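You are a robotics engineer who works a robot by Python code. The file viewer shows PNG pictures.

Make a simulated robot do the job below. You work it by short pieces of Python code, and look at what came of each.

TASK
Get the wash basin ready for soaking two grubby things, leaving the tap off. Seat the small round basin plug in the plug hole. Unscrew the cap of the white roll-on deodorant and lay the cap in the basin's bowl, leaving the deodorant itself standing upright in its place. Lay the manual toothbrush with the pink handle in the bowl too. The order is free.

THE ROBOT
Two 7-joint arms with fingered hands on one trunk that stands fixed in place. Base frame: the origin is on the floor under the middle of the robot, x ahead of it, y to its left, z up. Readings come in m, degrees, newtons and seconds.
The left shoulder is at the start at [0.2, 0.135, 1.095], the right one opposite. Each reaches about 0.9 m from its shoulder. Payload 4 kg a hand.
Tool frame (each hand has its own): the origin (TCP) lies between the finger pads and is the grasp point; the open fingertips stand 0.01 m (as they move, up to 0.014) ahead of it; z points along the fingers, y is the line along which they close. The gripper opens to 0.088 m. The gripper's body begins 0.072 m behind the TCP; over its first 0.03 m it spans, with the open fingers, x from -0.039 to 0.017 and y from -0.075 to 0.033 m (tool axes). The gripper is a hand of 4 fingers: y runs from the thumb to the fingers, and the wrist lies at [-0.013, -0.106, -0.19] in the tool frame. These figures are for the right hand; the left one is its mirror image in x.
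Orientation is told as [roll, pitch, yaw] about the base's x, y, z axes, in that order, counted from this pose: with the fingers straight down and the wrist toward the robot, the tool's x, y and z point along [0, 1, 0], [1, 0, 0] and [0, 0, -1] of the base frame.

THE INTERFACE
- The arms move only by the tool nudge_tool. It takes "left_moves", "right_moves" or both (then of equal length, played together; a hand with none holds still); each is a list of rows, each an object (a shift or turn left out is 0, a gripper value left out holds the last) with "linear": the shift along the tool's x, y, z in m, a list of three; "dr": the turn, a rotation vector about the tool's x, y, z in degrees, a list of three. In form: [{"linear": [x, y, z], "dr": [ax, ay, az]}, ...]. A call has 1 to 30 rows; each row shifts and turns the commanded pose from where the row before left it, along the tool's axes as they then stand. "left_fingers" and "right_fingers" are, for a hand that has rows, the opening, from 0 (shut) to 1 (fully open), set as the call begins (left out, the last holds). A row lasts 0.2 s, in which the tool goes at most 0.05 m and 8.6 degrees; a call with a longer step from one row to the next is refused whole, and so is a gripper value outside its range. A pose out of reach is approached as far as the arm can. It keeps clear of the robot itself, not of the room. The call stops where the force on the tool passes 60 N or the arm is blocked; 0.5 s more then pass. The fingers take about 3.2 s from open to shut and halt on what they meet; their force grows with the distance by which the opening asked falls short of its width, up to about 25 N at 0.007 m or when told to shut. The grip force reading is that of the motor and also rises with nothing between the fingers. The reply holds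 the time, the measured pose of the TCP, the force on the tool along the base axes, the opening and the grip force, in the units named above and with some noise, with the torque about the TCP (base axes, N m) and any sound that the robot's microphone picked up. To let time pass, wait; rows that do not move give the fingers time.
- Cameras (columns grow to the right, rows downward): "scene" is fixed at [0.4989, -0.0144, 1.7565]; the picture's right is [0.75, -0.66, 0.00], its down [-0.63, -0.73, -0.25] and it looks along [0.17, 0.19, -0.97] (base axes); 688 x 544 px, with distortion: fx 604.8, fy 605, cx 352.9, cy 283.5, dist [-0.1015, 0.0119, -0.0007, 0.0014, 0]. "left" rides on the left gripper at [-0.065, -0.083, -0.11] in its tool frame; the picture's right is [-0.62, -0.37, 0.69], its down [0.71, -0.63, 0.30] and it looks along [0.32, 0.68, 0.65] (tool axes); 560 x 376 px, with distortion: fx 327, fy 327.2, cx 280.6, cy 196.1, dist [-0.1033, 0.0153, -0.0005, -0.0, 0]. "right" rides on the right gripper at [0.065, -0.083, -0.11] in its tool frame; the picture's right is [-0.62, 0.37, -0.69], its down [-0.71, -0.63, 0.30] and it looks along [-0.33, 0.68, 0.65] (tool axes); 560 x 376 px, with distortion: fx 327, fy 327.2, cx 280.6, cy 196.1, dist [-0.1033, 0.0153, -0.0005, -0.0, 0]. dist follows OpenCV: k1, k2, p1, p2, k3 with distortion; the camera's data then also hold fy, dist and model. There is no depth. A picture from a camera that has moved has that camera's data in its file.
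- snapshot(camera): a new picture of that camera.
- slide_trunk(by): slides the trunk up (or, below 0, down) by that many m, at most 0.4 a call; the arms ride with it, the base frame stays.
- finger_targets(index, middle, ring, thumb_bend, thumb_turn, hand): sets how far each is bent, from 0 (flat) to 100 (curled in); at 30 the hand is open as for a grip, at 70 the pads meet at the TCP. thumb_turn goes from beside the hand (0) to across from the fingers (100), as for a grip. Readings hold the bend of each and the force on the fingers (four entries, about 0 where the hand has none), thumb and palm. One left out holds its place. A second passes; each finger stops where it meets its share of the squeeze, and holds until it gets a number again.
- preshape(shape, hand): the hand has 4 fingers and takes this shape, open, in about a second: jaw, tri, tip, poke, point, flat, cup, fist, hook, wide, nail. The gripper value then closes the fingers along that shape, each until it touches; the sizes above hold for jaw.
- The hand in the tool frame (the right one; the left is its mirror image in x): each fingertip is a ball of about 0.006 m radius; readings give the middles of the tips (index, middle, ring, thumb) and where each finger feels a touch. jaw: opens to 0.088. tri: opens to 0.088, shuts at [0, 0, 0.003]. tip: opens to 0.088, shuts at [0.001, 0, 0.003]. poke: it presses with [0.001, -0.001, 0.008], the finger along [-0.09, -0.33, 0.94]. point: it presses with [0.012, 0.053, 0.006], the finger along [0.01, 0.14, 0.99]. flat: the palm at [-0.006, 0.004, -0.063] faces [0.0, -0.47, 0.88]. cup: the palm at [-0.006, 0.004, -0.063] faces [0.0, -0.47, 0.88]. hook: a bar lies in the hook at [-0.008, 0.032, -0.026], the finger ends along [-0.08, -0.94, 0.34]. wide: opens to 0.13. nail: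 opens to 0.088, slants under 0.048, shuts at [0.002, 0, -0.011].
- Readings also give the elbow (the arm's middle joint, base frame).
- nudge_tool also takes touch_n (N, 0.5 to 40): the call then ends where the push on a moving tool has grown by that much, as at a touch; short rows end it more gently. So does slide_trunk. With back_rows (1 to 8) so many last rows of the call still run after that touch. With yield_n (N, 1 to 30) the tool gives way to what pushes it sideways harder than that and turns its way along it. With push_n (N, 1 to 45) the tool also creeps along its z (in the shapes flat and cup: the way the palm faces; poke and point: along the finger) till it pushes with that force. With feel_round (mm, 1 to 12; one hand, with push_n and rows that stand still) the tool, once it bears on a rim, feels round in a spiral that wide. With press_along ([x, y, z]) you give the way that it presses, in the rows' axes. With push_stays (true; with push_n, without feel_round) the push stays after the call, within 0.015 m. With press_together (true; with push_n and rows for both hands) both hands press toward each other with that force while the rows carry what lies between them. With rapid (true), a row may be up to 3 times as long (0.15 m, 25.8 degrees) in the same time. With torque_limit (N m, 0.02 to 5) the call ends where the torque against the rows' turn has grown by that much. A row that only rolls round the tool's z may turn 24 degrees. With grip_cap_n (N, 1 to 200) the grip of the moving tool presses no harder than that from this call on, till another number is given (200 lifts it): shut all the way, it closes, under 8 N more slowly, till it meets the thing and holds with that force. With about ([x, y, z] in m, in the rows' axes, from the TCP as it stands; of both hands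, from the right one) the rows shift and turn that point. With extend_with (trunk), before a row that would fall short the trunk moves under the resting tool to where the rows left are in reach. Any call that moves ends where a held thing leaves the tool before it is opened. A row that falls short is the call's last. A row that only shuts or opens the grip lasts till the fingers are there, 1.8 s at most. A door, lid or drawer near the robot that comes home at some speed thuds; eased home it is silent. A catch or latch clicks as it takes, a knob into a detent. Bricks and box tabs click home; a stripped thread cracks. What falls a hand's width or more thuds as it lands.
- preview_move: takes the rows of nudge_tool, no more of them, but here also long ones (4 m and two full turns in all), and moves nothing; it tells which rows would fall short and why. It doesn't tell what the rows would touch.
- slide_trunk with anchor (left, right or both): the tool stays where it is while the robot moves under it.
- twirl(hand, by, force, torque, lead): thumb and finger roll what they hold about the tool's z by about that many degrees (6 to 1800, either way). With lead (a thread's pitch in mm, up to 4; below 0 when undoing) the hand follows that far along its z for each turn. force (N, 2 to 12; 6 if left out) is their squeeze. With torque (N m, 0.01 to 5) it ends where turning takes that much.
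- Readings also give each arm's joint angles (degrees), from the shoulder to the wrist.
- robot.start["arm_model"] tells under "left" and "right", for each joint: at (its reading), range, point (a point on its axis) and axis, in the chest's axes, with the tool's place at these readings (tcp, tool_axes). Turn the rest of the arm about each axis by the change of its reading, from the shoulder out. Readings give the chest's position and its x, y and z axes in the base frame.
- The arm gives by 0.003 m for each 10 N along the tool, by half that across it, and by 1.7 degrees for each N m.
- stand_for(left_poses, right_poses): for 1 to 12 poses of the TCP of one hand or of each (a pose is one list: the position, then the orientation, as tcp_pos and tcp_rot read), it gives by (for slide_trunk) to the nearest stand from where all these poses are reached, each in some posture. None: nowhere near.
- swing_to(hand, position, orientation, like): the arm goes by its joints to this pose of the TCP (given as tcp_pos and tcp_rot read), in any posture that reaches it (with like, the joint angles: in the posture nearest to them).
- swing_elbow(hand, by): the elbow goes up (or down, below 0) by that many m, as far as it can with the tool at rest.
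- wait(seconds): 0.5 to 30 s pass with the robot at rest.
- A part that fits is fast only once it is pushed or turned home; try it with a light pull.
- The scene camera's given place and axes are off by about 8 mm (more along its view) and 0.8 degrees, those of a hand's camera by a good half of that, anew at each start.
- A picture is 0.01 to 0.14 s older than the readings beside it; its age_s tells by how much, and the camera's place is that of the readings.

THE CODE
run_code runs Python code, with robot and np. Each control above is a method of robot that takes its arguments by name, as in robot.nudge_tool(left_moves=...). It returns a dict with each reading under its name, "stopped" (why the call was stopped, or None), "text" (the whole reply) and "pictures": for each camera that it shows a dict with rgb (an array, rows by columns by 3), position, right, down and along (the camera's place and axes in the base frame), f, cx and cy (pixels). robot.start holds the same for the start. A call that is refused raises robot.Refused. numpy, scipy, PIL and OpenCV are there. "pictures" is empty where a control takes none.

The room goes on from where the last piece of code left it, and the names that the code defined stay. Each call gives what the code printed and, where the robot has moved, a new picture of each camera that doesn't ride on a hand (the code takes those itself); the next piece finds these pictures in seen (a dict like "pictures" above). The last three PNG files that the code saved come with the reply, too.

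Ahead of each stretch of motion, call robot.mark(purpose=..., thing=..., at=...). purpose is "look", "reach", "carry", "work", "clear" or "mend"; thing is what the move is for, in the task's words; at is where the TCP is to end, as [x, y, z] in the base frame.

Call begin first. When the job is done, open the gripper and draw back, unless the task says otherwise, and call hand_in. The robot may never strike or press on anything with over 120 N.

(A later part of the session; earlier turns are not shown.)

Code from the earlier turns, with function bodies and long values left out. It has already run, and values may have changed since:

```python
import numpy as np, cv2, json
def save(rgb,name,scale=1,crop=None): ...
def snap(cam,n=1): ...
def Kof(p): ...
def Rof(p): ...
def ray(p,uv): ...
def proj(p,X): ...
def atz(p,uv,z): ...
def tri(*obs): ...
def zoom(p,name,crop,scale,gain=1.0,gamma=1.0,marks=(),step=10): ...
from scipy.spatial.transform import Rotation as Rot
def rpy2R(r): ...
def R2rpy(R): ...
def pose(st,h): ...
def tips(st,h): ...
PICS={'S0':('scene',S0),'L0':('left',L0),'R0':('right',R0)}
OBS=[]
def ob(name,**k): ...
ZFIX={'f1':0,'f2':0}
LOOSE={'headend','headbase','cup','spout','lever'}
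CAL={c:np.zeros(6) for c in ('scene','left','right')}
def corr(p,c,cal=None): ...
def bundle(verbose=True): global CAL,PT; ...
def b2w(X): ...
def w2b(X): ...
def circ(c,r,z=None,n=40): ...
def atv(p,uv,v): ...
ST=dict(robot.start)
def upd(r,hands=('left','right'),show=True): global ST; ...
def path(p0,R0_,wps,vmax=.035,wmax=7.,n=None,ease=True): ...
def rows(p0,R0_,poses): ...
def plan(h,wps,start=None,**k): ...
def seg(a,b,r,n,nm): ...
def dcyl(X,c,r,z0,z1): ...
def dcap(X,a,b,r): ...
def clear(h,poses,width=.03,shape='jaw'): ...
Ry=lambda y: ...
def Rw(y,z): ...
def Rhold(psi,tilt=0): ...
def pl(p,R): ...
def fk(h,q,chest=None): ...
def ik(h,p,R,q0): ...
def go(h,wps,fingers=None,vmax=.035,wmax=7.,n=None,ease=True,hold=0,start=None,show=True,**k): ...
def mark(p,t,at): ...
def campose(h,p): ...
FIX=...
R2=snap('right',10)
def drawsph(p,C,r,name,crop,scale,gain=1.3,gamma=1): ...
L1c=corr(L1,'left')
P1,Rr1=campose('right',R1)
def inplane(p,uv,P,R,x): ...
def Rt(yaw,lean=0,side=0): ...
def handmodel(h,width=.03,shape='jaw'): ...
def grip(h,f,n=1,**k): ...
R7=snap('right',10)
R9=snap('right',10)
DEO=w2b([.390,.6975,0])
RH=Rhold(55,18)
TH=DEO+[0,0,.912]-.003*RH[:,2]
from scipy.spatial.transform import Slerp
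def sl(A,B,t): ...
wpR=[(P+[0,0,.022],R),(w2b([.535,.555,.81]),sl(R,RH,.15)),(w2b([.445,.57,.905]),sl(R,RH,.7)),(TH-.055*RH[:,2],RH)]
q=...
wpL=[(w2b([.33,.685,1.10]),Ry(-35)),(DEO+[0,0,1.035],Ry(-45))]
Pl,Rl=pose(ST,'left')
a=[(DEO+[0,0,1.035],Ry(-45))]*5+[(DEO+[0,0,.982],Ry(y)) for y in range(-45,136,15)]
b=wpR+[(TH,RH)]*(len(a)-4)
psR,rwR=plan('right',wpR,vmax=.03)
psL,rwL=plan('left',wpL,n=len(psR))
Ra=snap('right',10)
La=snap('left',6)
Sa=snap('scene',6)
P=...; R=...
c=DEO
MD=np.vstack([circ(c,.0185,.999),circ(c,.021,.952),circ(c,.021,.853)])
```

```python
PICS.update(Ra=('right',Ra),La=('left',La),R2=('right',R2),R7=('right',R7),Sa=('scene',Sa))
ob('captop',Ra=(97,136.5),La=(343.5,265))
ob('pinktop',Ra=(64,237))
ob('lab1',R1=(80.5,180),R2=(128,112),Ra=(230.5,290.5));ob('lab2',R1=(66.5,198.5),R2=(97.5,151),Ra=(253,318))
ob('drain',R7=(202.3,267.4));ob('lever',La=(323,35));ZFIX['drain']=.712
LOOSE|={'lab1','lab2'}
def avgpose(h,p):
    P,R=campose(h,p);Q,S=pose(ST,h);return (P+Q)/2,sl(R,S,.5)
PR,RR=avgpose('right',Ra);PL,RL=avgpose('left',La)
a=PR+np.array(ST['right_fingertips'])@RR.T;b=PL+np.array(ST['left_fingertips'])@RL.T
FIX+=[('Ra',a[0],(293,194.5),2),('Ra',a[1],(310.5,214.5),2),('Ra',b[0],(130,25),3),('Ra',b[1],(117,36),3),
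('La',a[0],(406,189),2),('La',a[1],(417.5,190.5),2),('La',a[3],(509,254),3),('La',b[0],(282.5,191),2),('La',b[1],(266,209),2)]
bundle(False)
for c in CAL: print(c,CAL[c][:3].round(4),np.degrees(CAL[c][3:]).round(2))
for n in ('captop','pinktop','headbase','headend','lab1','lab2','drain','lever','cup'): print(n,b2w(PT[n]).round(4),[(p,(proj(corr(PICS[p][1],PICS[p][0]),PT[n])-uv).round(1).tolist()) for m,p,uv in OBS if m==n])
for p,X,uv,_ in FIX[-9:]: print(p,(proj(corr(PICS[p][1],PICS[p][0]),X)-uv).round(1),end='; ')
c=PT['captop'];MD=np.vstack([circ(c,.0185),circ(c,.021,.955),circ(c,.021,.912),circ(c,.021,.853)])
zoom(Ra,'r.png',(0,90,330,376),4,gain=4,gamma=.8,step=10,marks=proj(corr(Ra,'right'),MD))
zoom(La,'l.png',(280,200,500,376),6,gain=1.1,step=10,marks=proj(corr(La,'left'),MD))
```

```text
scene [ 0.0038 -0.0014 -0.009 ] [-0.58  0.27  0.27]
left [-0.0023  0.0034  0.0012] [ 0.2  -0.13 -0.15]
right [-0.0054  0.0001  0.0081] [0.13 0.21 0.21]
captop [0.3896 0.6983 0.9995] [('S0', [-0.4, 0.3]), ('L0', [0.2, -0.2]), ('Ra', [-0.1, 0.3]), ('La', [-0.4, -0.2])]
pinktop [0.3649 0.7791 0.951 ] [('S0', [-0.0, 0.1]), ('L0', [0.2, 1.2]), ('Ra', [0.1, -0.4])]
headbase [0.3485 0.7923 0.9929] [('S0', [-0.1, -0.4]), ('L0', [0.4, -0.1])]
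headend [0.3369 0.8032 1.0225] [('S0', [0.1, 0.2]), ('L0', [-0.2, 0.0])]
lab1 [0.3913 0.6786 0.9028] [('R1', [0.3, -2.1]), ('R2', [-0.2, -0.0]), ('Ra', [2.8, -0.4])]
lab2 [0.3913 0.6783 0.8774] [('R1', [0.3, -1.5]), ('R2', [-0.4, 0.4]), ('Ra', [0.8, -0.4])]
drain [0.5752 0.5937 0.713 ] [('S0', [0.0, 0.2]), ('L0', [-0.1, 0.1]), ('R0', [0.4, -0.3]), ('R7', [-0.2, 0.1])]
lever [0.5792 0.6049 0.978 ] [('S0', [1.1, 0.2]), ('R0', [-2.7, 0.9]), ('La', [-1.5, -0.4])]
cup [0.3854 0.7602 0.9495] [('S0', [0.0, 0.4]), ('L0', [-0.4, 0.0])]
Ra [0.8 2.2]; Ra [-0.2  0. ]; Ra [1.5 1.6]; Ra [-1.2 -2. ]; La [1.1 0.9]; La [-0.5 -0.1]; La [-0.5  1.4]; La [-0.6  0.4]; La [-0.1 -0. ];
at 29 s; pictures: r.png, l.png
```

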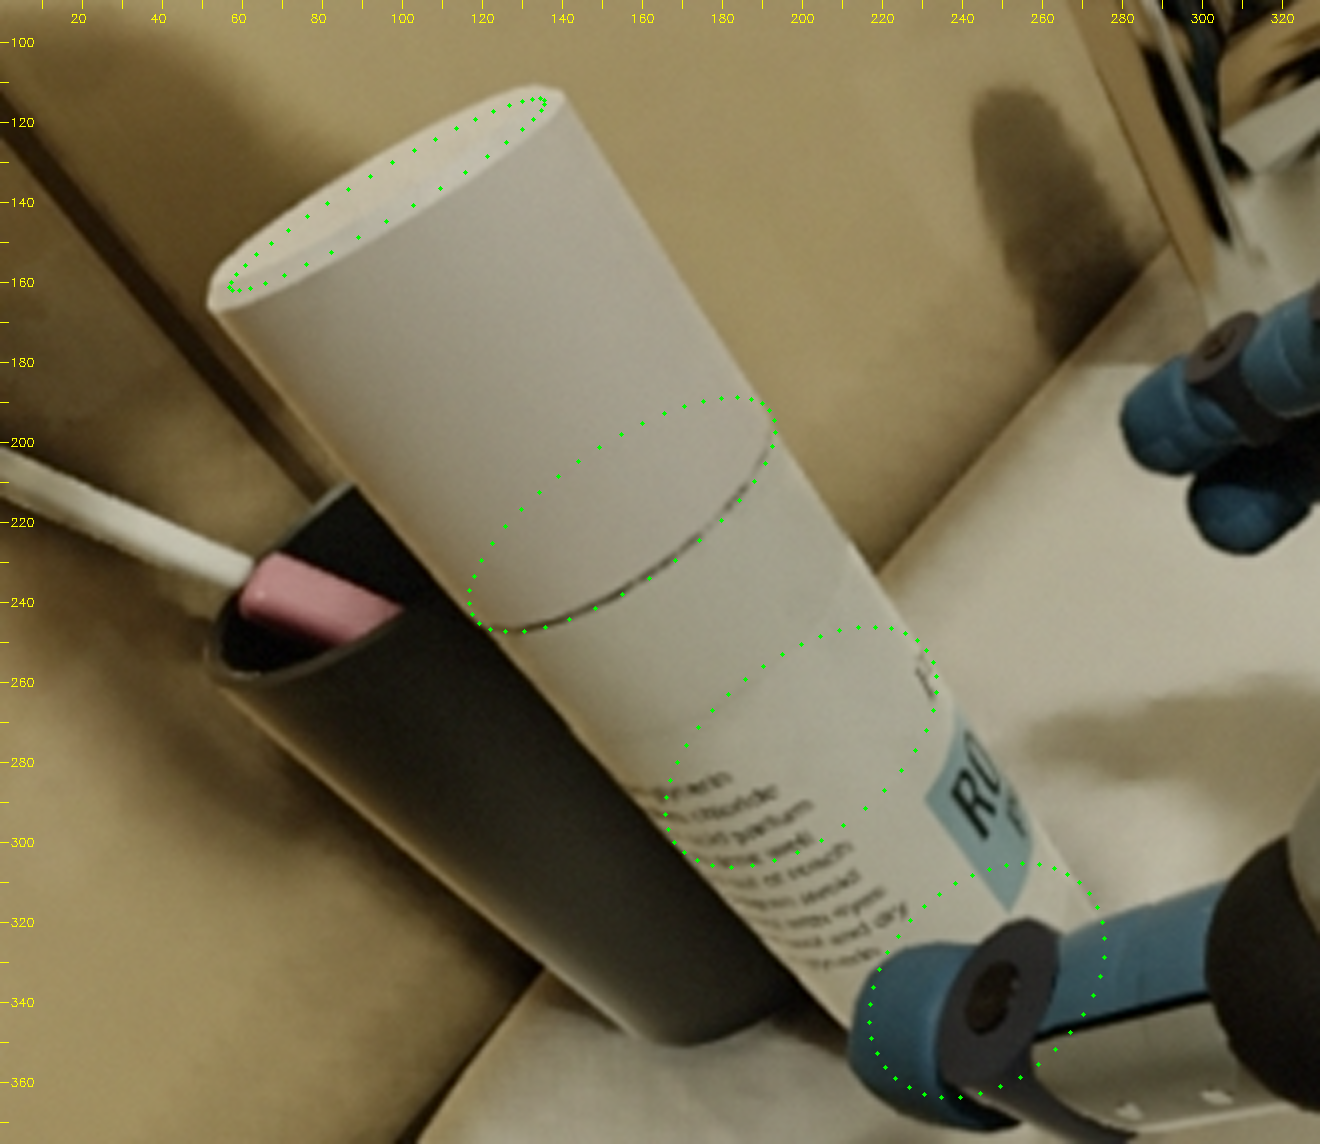

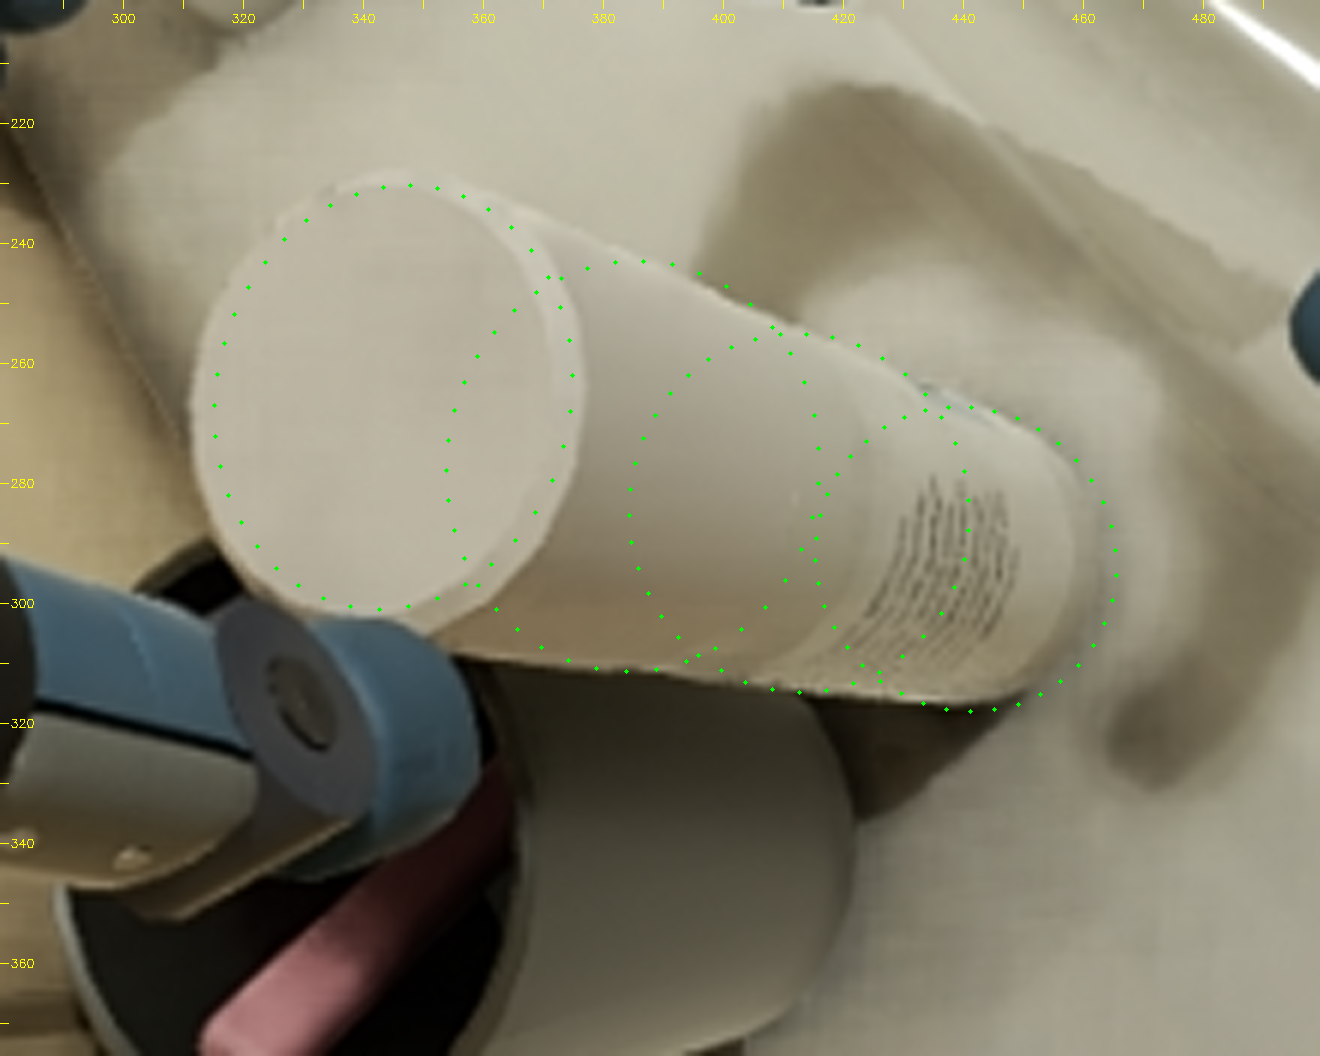

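```python
DEO=np.r_[PT['captop'][:2],0]
TH=DEO+[0,0,.915]-.0015*RH[:,2];TC_=DEO+[0,0,.984]-.001*Ry(-45)[:,1]
mark('reach','white roll-on deodorant',TH)
_,rwR=plan('right',[(TH,RH)],start=(PR,RR),n=6);_,rwL=plan('left',[(TC_,Ry(-45))],start=(PL,RL),n=6)
upd(robot.nudge_tool(right_moves=rwR,left_moves=rwL))
Rb=snap('right',8);Lb=snap('left',6)
for h,p in (('right',Rb),('left',Lb)):
    P,R=avgpose(h,p);print(h,b2w(P),R2rpy(R),'axis in tool',R.T@(np.r_[DEO[:2],P[2]]-P))
zoom(Rb,'r.png',(0,0,560,376),2.5,gain=4,gamma=.8,step=20,marks=proj(corr(Rb,'right'),np.vstack([MD,tips(ST,'right')])))
zoom(Lb,'l.png',(0,0,560,376),2.5,gain=1.1,step=20,marks=proj(corr(Lb,'left'),np.vstack([MD,tips(ST,'left')])))
```

```text
t 30.8 stopped: None
   left_tcp_pos: [0.7684, 0.2203, 0.9844]
   left_tcp_rot: [0.3, -0.2, -44.7]
   left_contact_force: [0.8, 0.2, -0.1]
   left_ft_torque: [-0.01, 0.01, 0.01]
   left_width: 0.0587
   left_grip_force: 0.1
   left_shape: tri
   left_bend: [43.0, 43.0, 95.0, 45.0, 99.0]
   left_finger forces: [0.1, 0.0, 0.0, 0.1, 0.0, 0.1]
   left_fingertips: [[-0.0063, 0.0368, 0.0038], [0.0069, 0.0362, 0.0028], [0.0201, -0.0062, -0.0455], [0.0004, -0.0363, 0.002]]
   left_joint angles: [27.0, 39.6, 12.4, 90.6, 41.1, 39.6, -93.3]
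   left_elbow: [0.4335, 0.2418, 1.3498]
   right_tcp_pos: [0.7672, 0.2182, 0.9169]
   right_tcp_rot: [72.2, 0.0, -35.1]
   right_contact_force: [0.5, -0.9, -0.1]
   right_ft_torque: [0.02, -0.03, 0.01]
   right_width: 0.065
   right_grip_force: 0.1
   right_shape: tri
   right_bend: [41.0, 41.0, 95.0, 40.0, 99.0]
   right_finger forces: [0.1, 0.0, 0.0, 0.0, 0.1, 0.0]
   right_fingertips: [[0.007, 0.0374, 0.003], [-0.007, 0.0384, 0.0032], [-0.0206, -0.0054, -0.0471], [0.0005, -0.0394, 0.0031]]
   right_joint angles: [5.3, 78.8, 56.4, 104.7, 8.5, -72.7, 22.0]
   right_elbow: [0.5605, -0.1368, 1.146]
   left joints allow a turn about the tool's z of: [100.0, -110.0]
   right joints allow a turn about the tool's z of: [220.0, -290.0]
   chest position: [0.2023, 0.0004, 1.0947]
right [0.38850066 0.69696499 0.91702641] [ 72.31811079  -0.12930359 -35.12235785] axis in tool [0.00033157 0.00131175 0.00104984]
left [0.38797273 0.69877565 0.9842433 ] [  0.26027955  -0.19950066 -44.7447826 ] axis in tool [-5.08296178e-04  1.62912196e-03  3.36352112e-06]
at 31 s; pictures: scene, r.png, l.png
```

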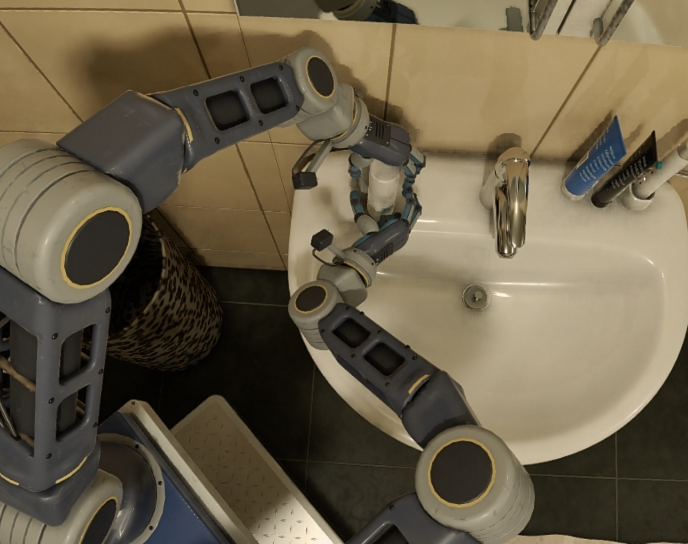

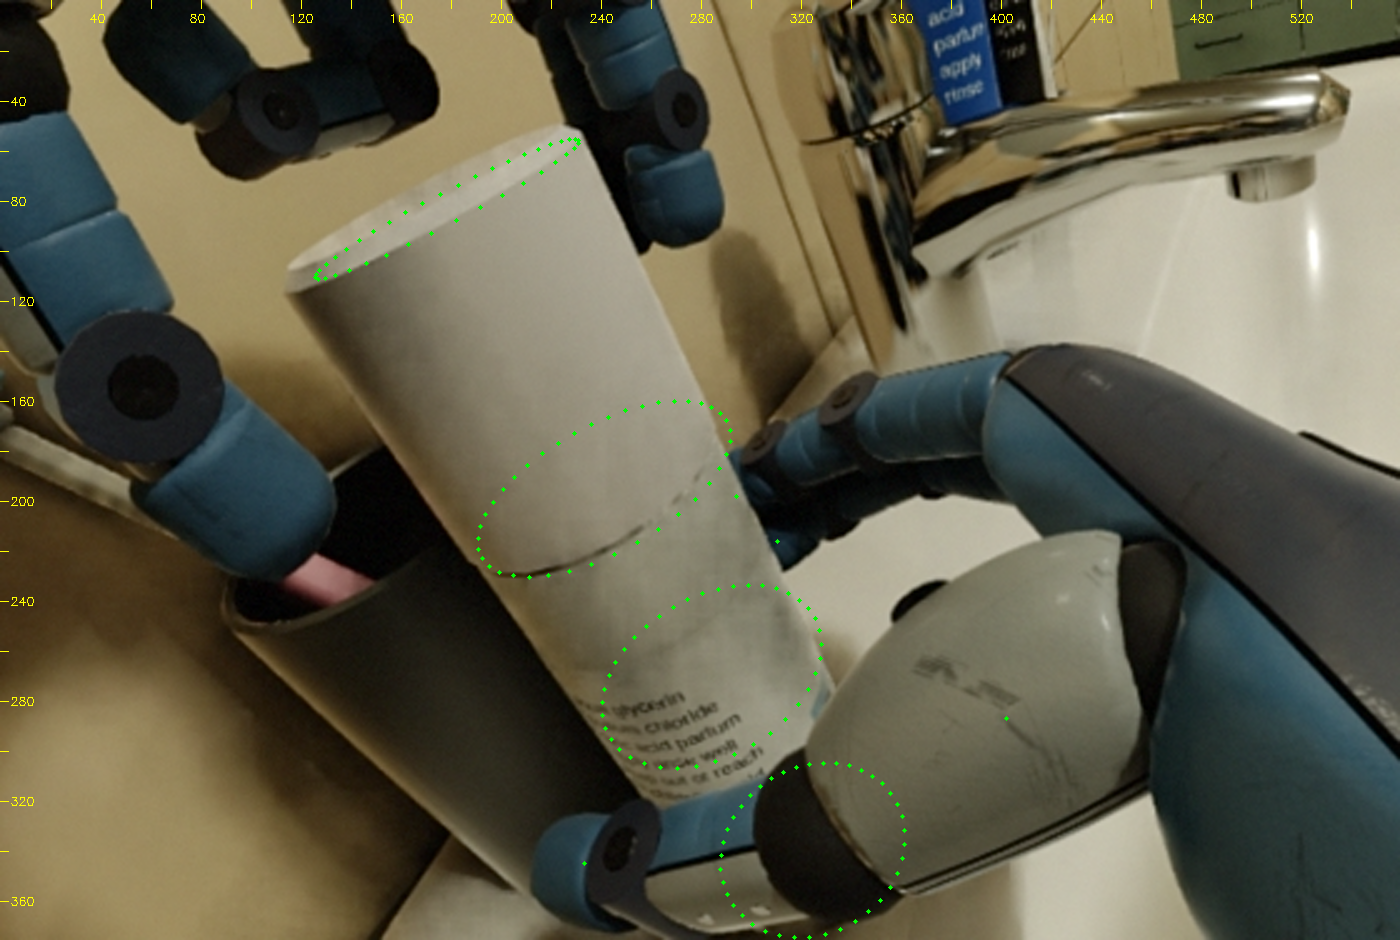

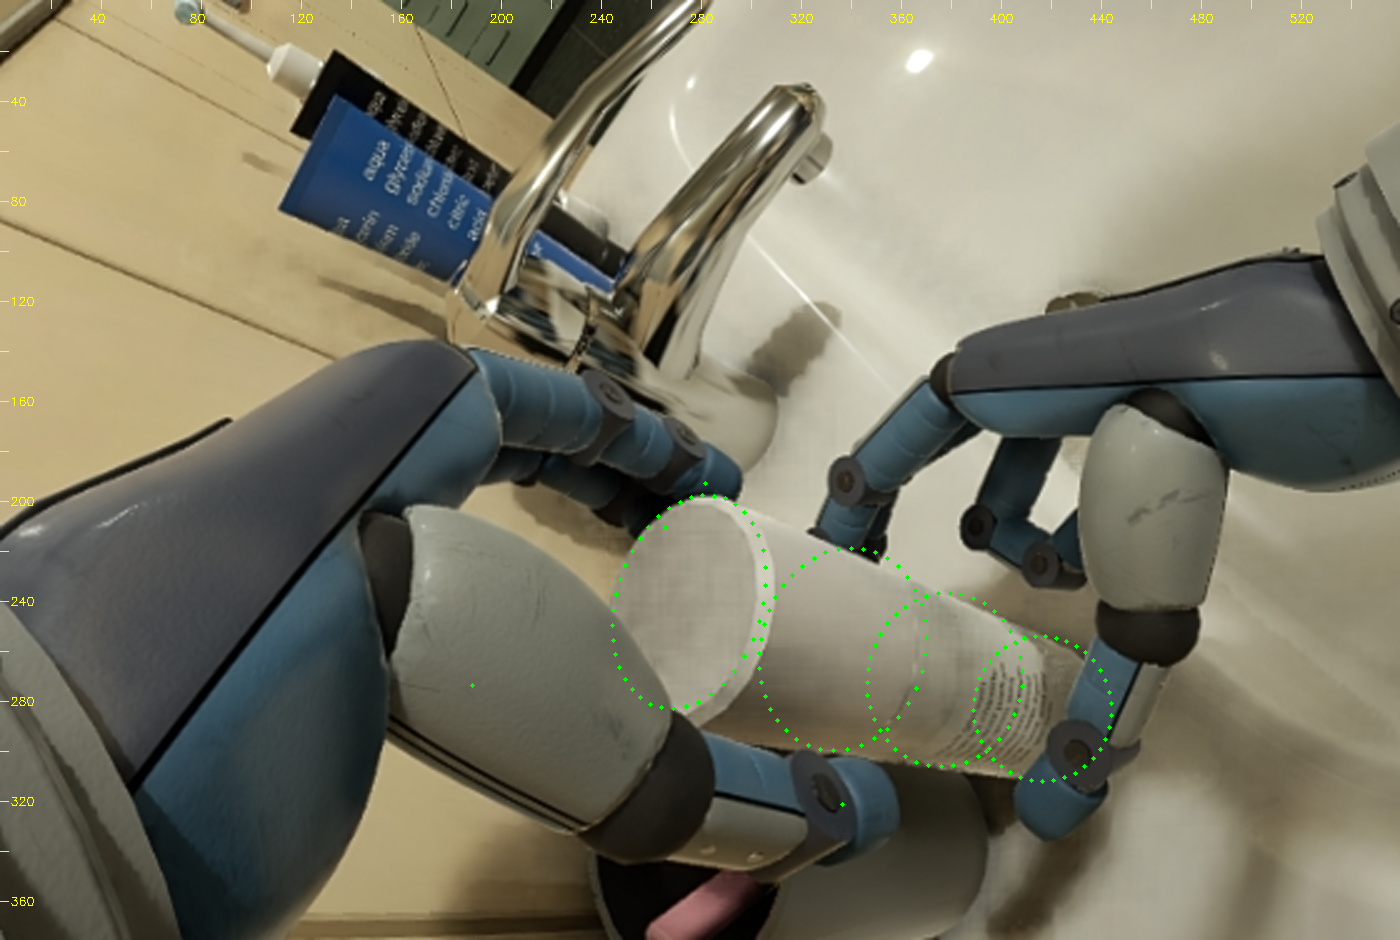

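```python
grip('right',0,2)
mark('reach','cap of the roll-on deodorant',TC_)
grip('left',0,2)
def look2(tag=None):
    global Rx,Lx
    Rx=snap('right',8);Lx=snap('left',4)
    zoom(Rx,'r.png',(0,0,560,376),2.5,gain=4,gamma=.8,step=20,marks=proj(corr(Rx,'right'),MD))
    zoom(Lx,'l.png',(0,0,560,376),2.5,gain=1.1,step=20,marks=proj(corr(Lx,'left'),MD))
look2();print(ST['right_contact_force'],ST['right_finger forces'])
```

```text
t 32.9 stopped: None
   right_tcp_pos: [0.7676, 0.2178, 0.9168]
   right_tcp_rot: [72.2, 0.0, -35.1]
   right_contact_force: [-1.5, -0.2, 0.2]
   right_mean force: [0.05, -0.14, 0.04]
   right_ft_torque: [-0.01, 0.01, -0.03]
   right_width: 0.0302
   right_grip_force: 24.7
   right_shape: tri
   right_bend: [56.0, 57.0, 99.0, 55.0, 100.0]
   right_finger forces: [12.1, 12.8, 0.1, 0.0, 25.1, 0.0]
   right_fingertips: [[0.0079, 0.0211, 0.0023], [-0.0086, 0.021, 0.0027], [-0.0218, -0.0065, -0.0515], [-0.0004, -0.0269, 0.0027]]
   right_touch: [[0.0078, 0.0182, 0.0023], [-0.0077, 0.0184, 0.0029], -, [-0.0002, -0.0243, 0.0022]]
   right_joint angles: [5.4, 78.8, 56.3, 104.7, 8.5, -72.6, 22.0]
   right_elbow: [0.5605, -0.1368, 1.146]
   right joints allow a turn about the tool's z of: [220.0, -290.0]
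   chest position: [0.2023, 0.0004, 1.0947]
t 34.8 stopped: None
   left_tcp_pos: [0.7673, 0.2198, 0.9844]
   left_tcp_rot: [0.3, -0.2, -44.7]
   left_contact_force: [-0.2, 0.3, -0.5]
   left_mean force: [-0.37, 0.0, 0.21]
   left_ft_torque: [-0.02, 0.01, 0.0]
   left_width: 0.0312
   left_grip_force: 25.0
   left_shape: tri
   left_bend: [54.0, 54.0, 99.0, 55.0, 100.0]
   left_finger forces: [12.0, 12.1, 0.0, 0.0, 25.1, 0.0]
   left_fingertips: [[-0.007, 0.0243, 0.003], [0.0086, 0.0232, 0.0031], [0.022, -0.0057, -0.0514], [-0.0004, -0.0236, 0.0021]]
   left_touch: [[-0.0069, 0.0218, 0.0026], [0.0078, 0.0198, 0.0032], -, [0.0, -0.021, 0.0019]]
   left_joint angles: [27.0, 39.6, 12.4, 90.7, 41.1, 39.6, -93.3]
   left_elbow: [0.4335, 0.2418, 1.3498]
   left joints allow a turn about the tool's z of: [100.0, -110.0]
   chest position: [0.2023, 0.0004, 1.0947]
[1.3, 0.2, 0.5] [12.9, 12.9, 0.0, 0.1, 24.9, 0.0]
at 35 s; pictures: scene, r.png, l.png
```

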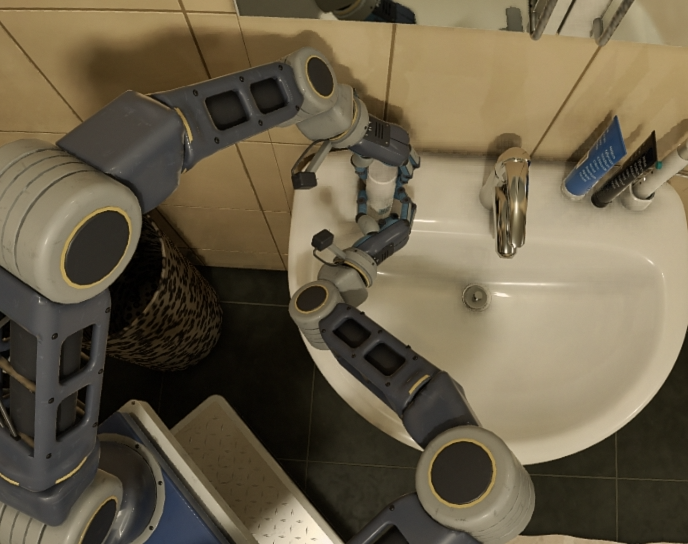

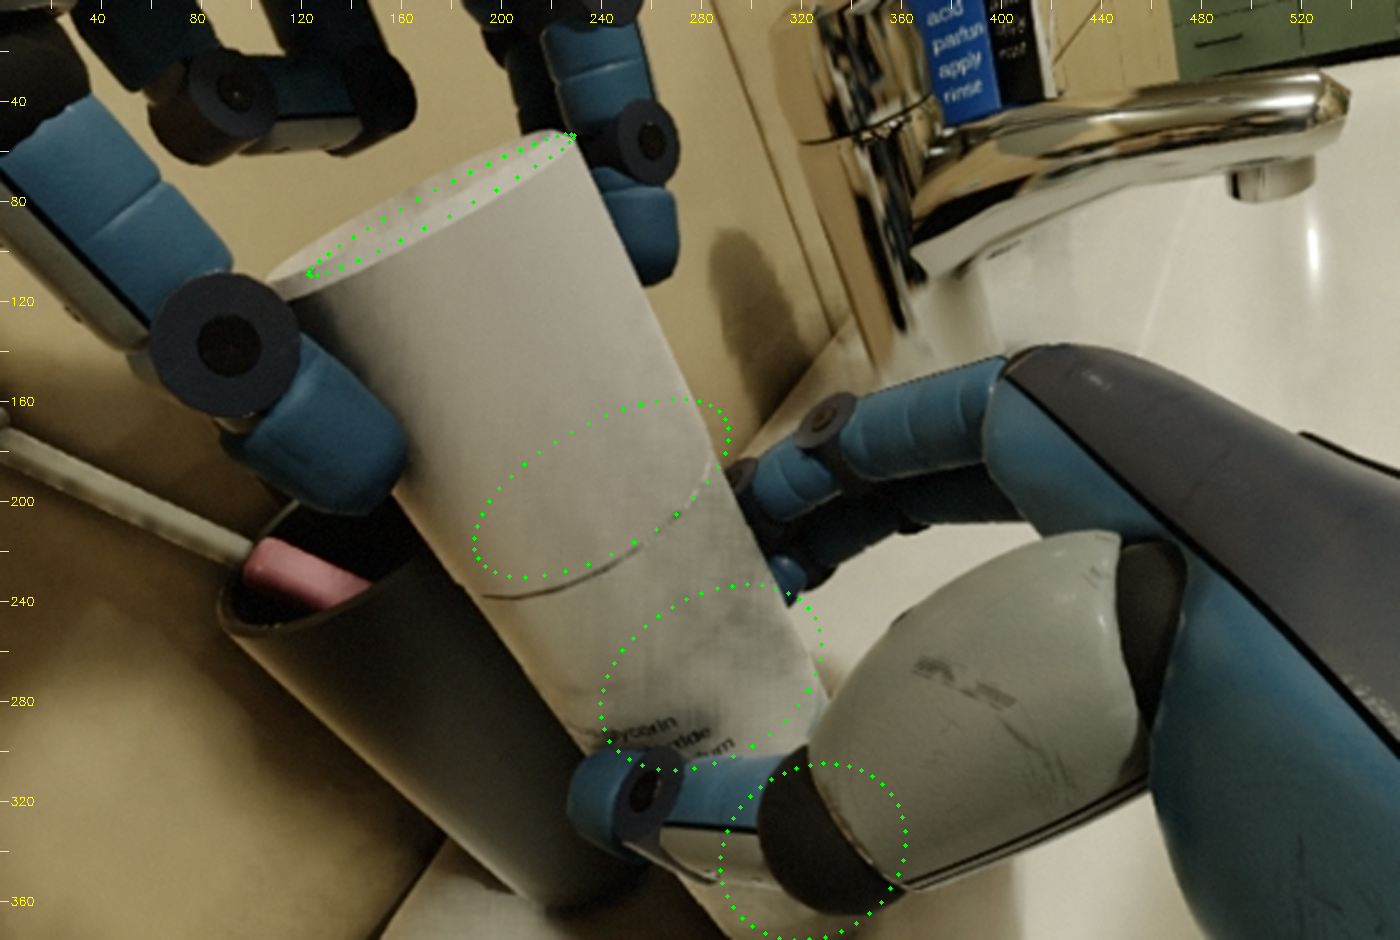

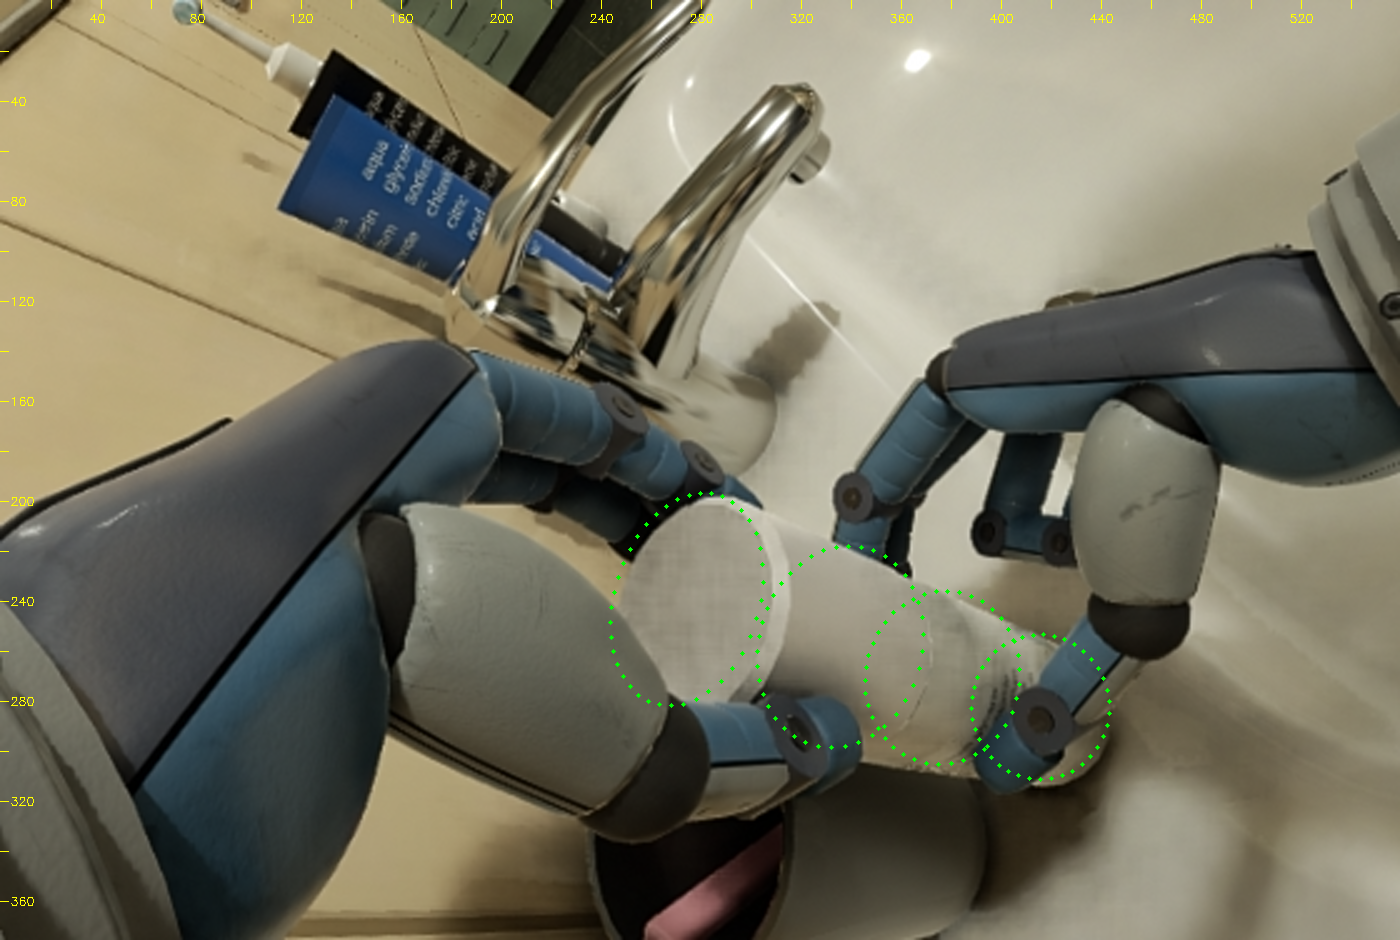

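```python
AB=[-.0018,.0007,0]
print(robot.preview_move(left_moves=[{'linear':[0,0,-.0001],'dr':[0,0,-10]}]*18)['text'])
mark('work','cap of the roll-on deodorant',pose(ST,'left')[0])
def turn(angs,pitch=.003,**k):
    return upd(robot.nudge_tool(left_moves=[{'linear':[0,0,-pitch*a/360],'dr':[0,0,-a]} for a in angs],about=AB,**k))
R_pre=Rx
turn([2,4,6,6,6,4],torque_limit=1.5)
look2()
```

```text
every row is in reach
left fingertips at the last pose, as now bent (base frame): [[0.754, 0.241, 0.984], [0.745, 0.23, 0.983], [0.756, 0.2, 1.038], [0.783, 0.202, 0.985]]
t 36.5 stopped: None
   left_tcp_pos: [0.766, 0.2192, 0.9847]
   left_tcp_rot: [-0.3, -0.6, -17.5]
   left_contact_force: [-0.5, -0.7, 0.4]
   left_ft_torque: [-0.07, -0.06, -0.51]
   left_width: 0.0279
   left_grip_force: 25.1
   left_shape: tri
   left_bend: [56.0, 54.0, 100.0, 60.0, 100.0]
   left_finger forces: [12.4, 10.1, 0.0, 0.0, 25.0, 0.1]
   left_fingertips: [[-0.0085, 0.0206, 0.0022], [0.0079, 0.0228, 0.0024], [0.0205, -0.0041, -0.0551], [0.0081, -0.0244, 0.0023]]
   left_touch: [[-0.0068, 0.0182, 0.0032], [0.006, 0.0202, 0.0025], -, [0.0058, -0.0195, 0.0021]]
   left_joint angles: [22.4, 33.9, 9.2, 101.4, 50.3, 19.5, -77.9]
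   left_elbow: [0.4165, 0.2165, 1.3723]
   right_tcp_pos: [0.7672, 0.2177, 0.9177]
   right_tcp_rot: [72.2, 0.1, -34.3]
   right_contact_force: [0.6, 1.1, 2.6]
   right_ft_torque: [0.06, 0.08, 0.48]
   right_width: 0.0292
   right_grip_force: 25.1
   right_shape: tri
   right_bend: [56.0, 55.0, 100.0, 59.0, 100.0]
   right_finger forces: [13.1, 12.7, 0.1, 0.1, 25.8, 0.1]
   right_fingertips: [[0.0079, 0.0211, 0.0023], [-0.0079, 0.0216, 0.005], [-0.0215, -0.0038, -0.0548], [-0.0022, -0.0257, 0.0021]]
   right_touch: [[0.0075, 0.0177, 0.0028], [-0.0085, 0.0188, 0.0045], -, [-0.0006, -0.0227, 0.0018]]
   right_joint angles: [5.7, 78.6, 56.4, 104.9, 8.2, -71.5, 22.0]
   right_elbow: [0.5598, -0.1393, 1.1443]
   left joints allow a turn about the tool's z of: [130.0, -90.0]
   chest position: [0.2023, 0.0004, 1.0947]
at 36 s; pictures: scene, r.png, l.png
```

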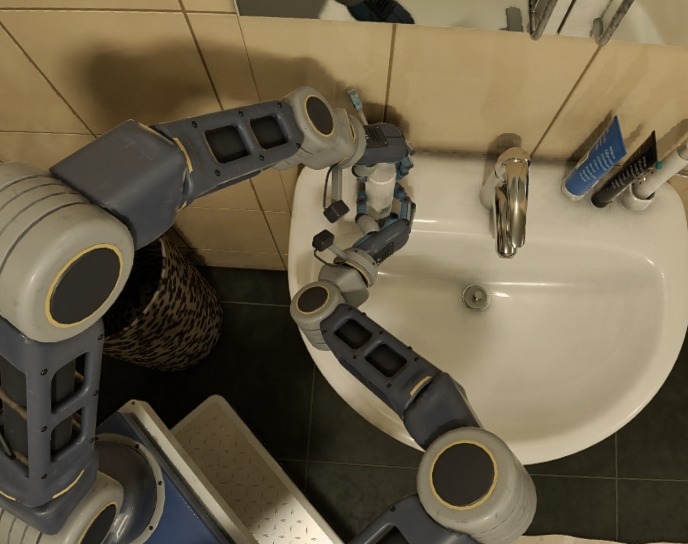

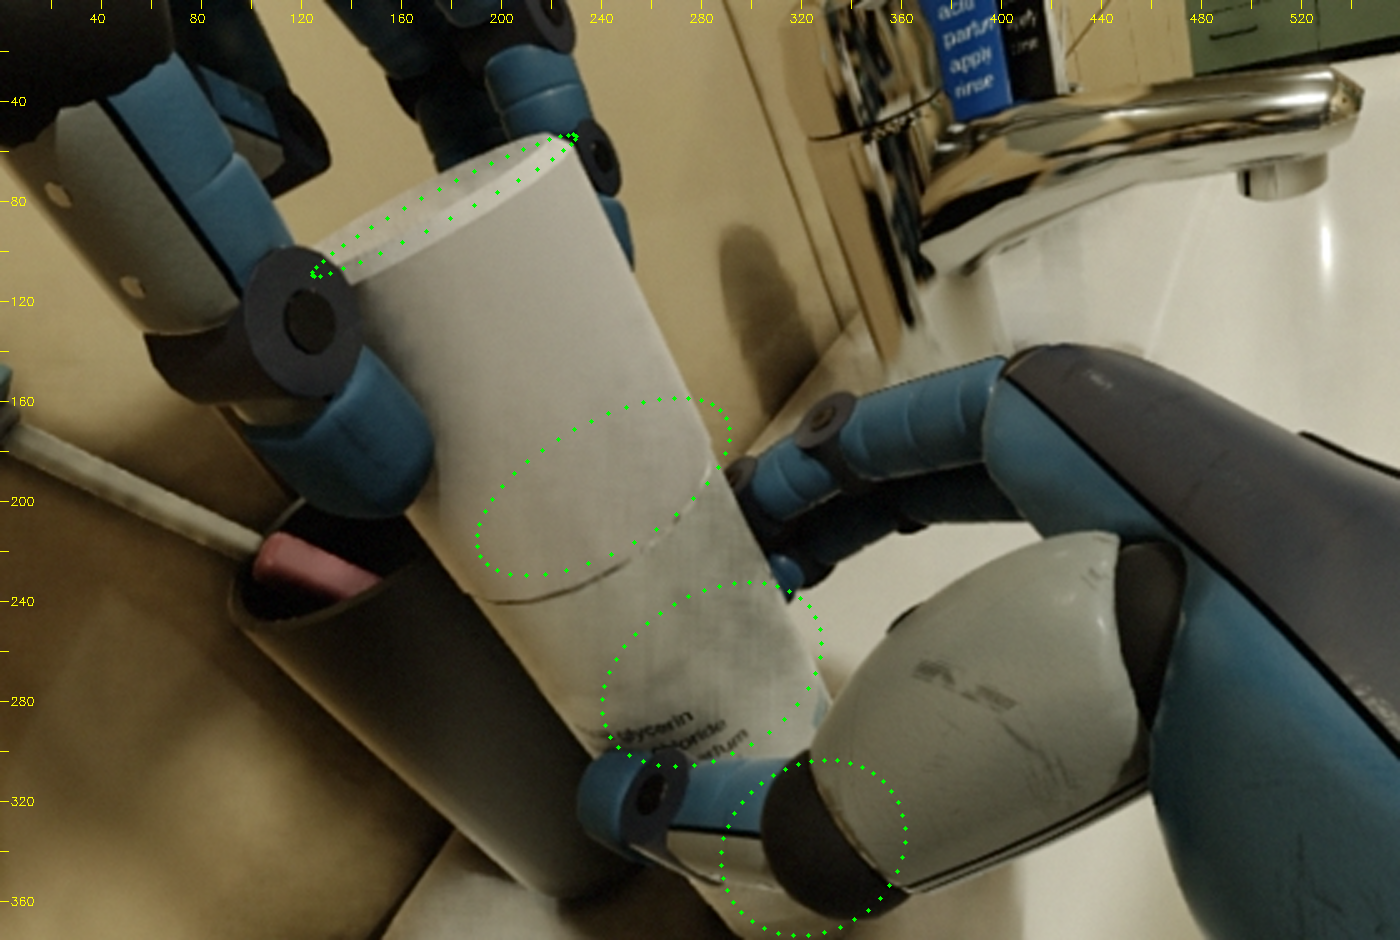

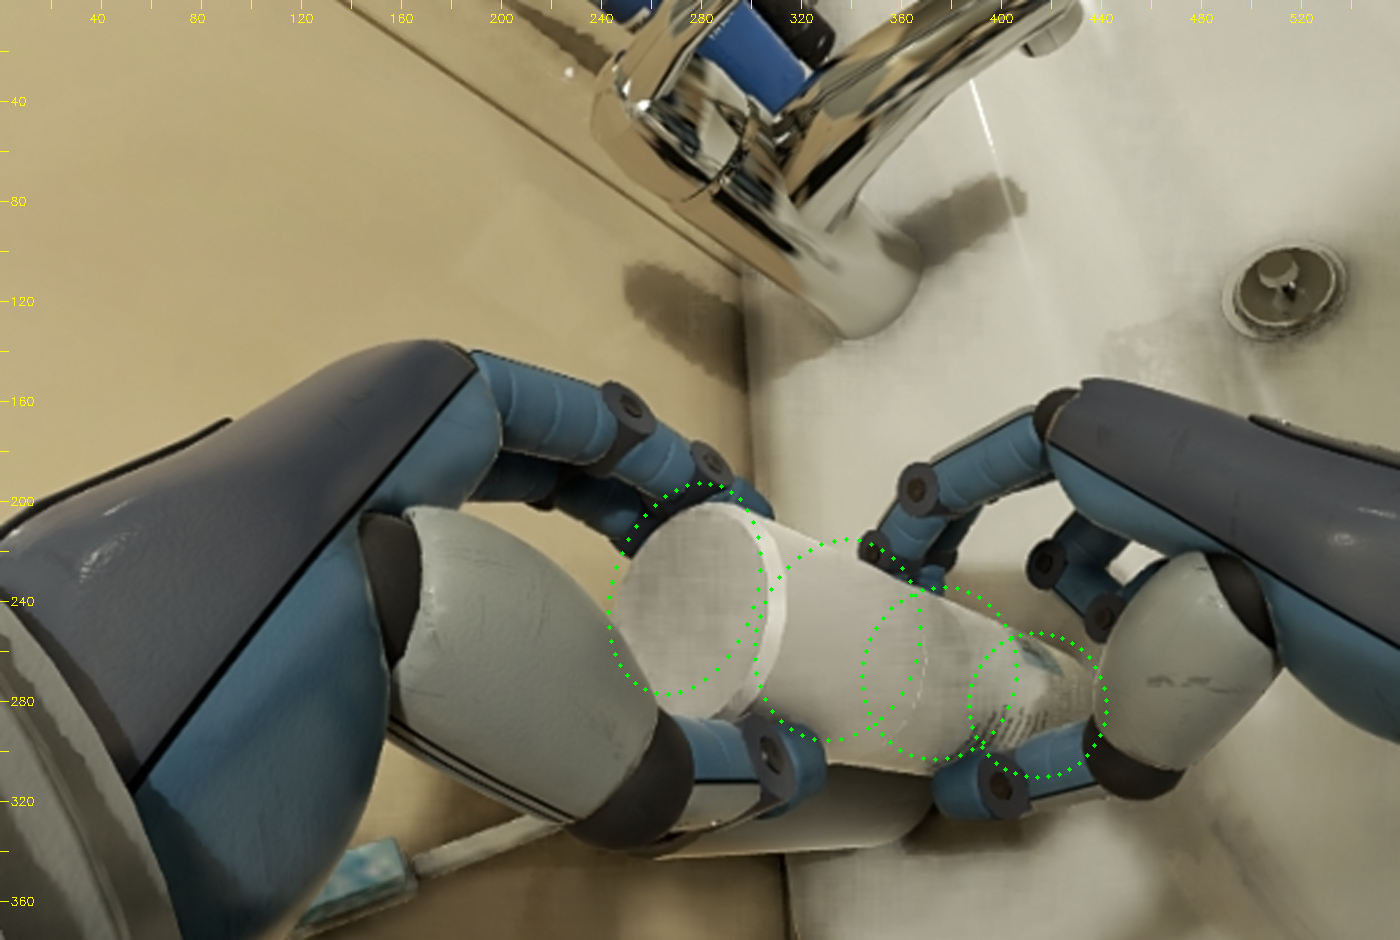

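```python
turn([3,4,4,3],torque_limit=1.0)
look2()
```

```text
t 38.0 stopped: None
   left_tcp_pos: [0.7651, 0.2171, 0.9855]
   left_tcp_rot: [-0.4, -0.1, -3.6]
   left_contact_force: [-3.3, -3.3, 0.0]
   left_ft_torque: [-0.03, 0.31, -0.26]
   left_width: 0.0292
   left_grip_force: 25.2
   left_shape: tri
   left_bend: [53.0, 60.0, 100.0, 55.0, 93.0]
   left_finger forces: [13.5, 10.2, 0.1, 0.0, 25.5, 0.0]
   left_fingertips: [[-0.0065, 0.0237, 0.0028], [0.0091, 0.0173, 0.0021], [0.0205, -0.0041, -0.0551], [-0.0125, -0.0232, 0.0018]]
   left_touch: [[-0.0072, 0.0216, 0.0034], [0.0063, 0.0153, 0.0035], -, [-0.0115, -0.0198, 0.0016]]
   left_joint angles: [13.3, 31.8, 0.8, 104.6, 51.4, 12.2, -63.8]
   left_elbow: [0.4164, 0.1845, 1.3848]
   right_tcp_pos: [0.7682, 0.2183, 0.9163]
   right_tcp_rot: [72.1, -0.2, -34.6]
   right_contact_force: [3.6, 3.1, 0.1]
   right_ft_torque: [-0.16, -0.04, 0.22]
   right_width: 0.0259
   right_grip_force: 24.4
   right_shape: tri
   right_bend: [62.0, 59.0, 100.0, 55.0, 100.0]
   right_finger forces: [11.7, 12.2, 12.8, 0.1, 20.0, 0.0]
   right_fingertips: [[0.0074, 0.0167, 0.0033], [-0.0079, 0.0184, 0.003], [-0.0203, -0.0031, -0.0555], [0.002, -0.0201, 0.0026]]
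   right_touch: [[0.0075, 0.0161, -0.0037], [-0.0082, 0.0156, 0.0011], [-0.0213, 0.0061, -0.0287], [0.0013, -0.0197, -0.0056]]
   right_joint angles: [5.4, 78.7, 56.2, 104.6, 8.3, -71.9, 21.8]
   right_elbow: [0.5611, -0.1384, 1.1462]
   left joints allow a turn about the tool's z of: [140.0, -70.0]
   chest position: [0.2023, 0.0004, 1.0947]
at 38 s; pictures: scene, r.png, l.png
```

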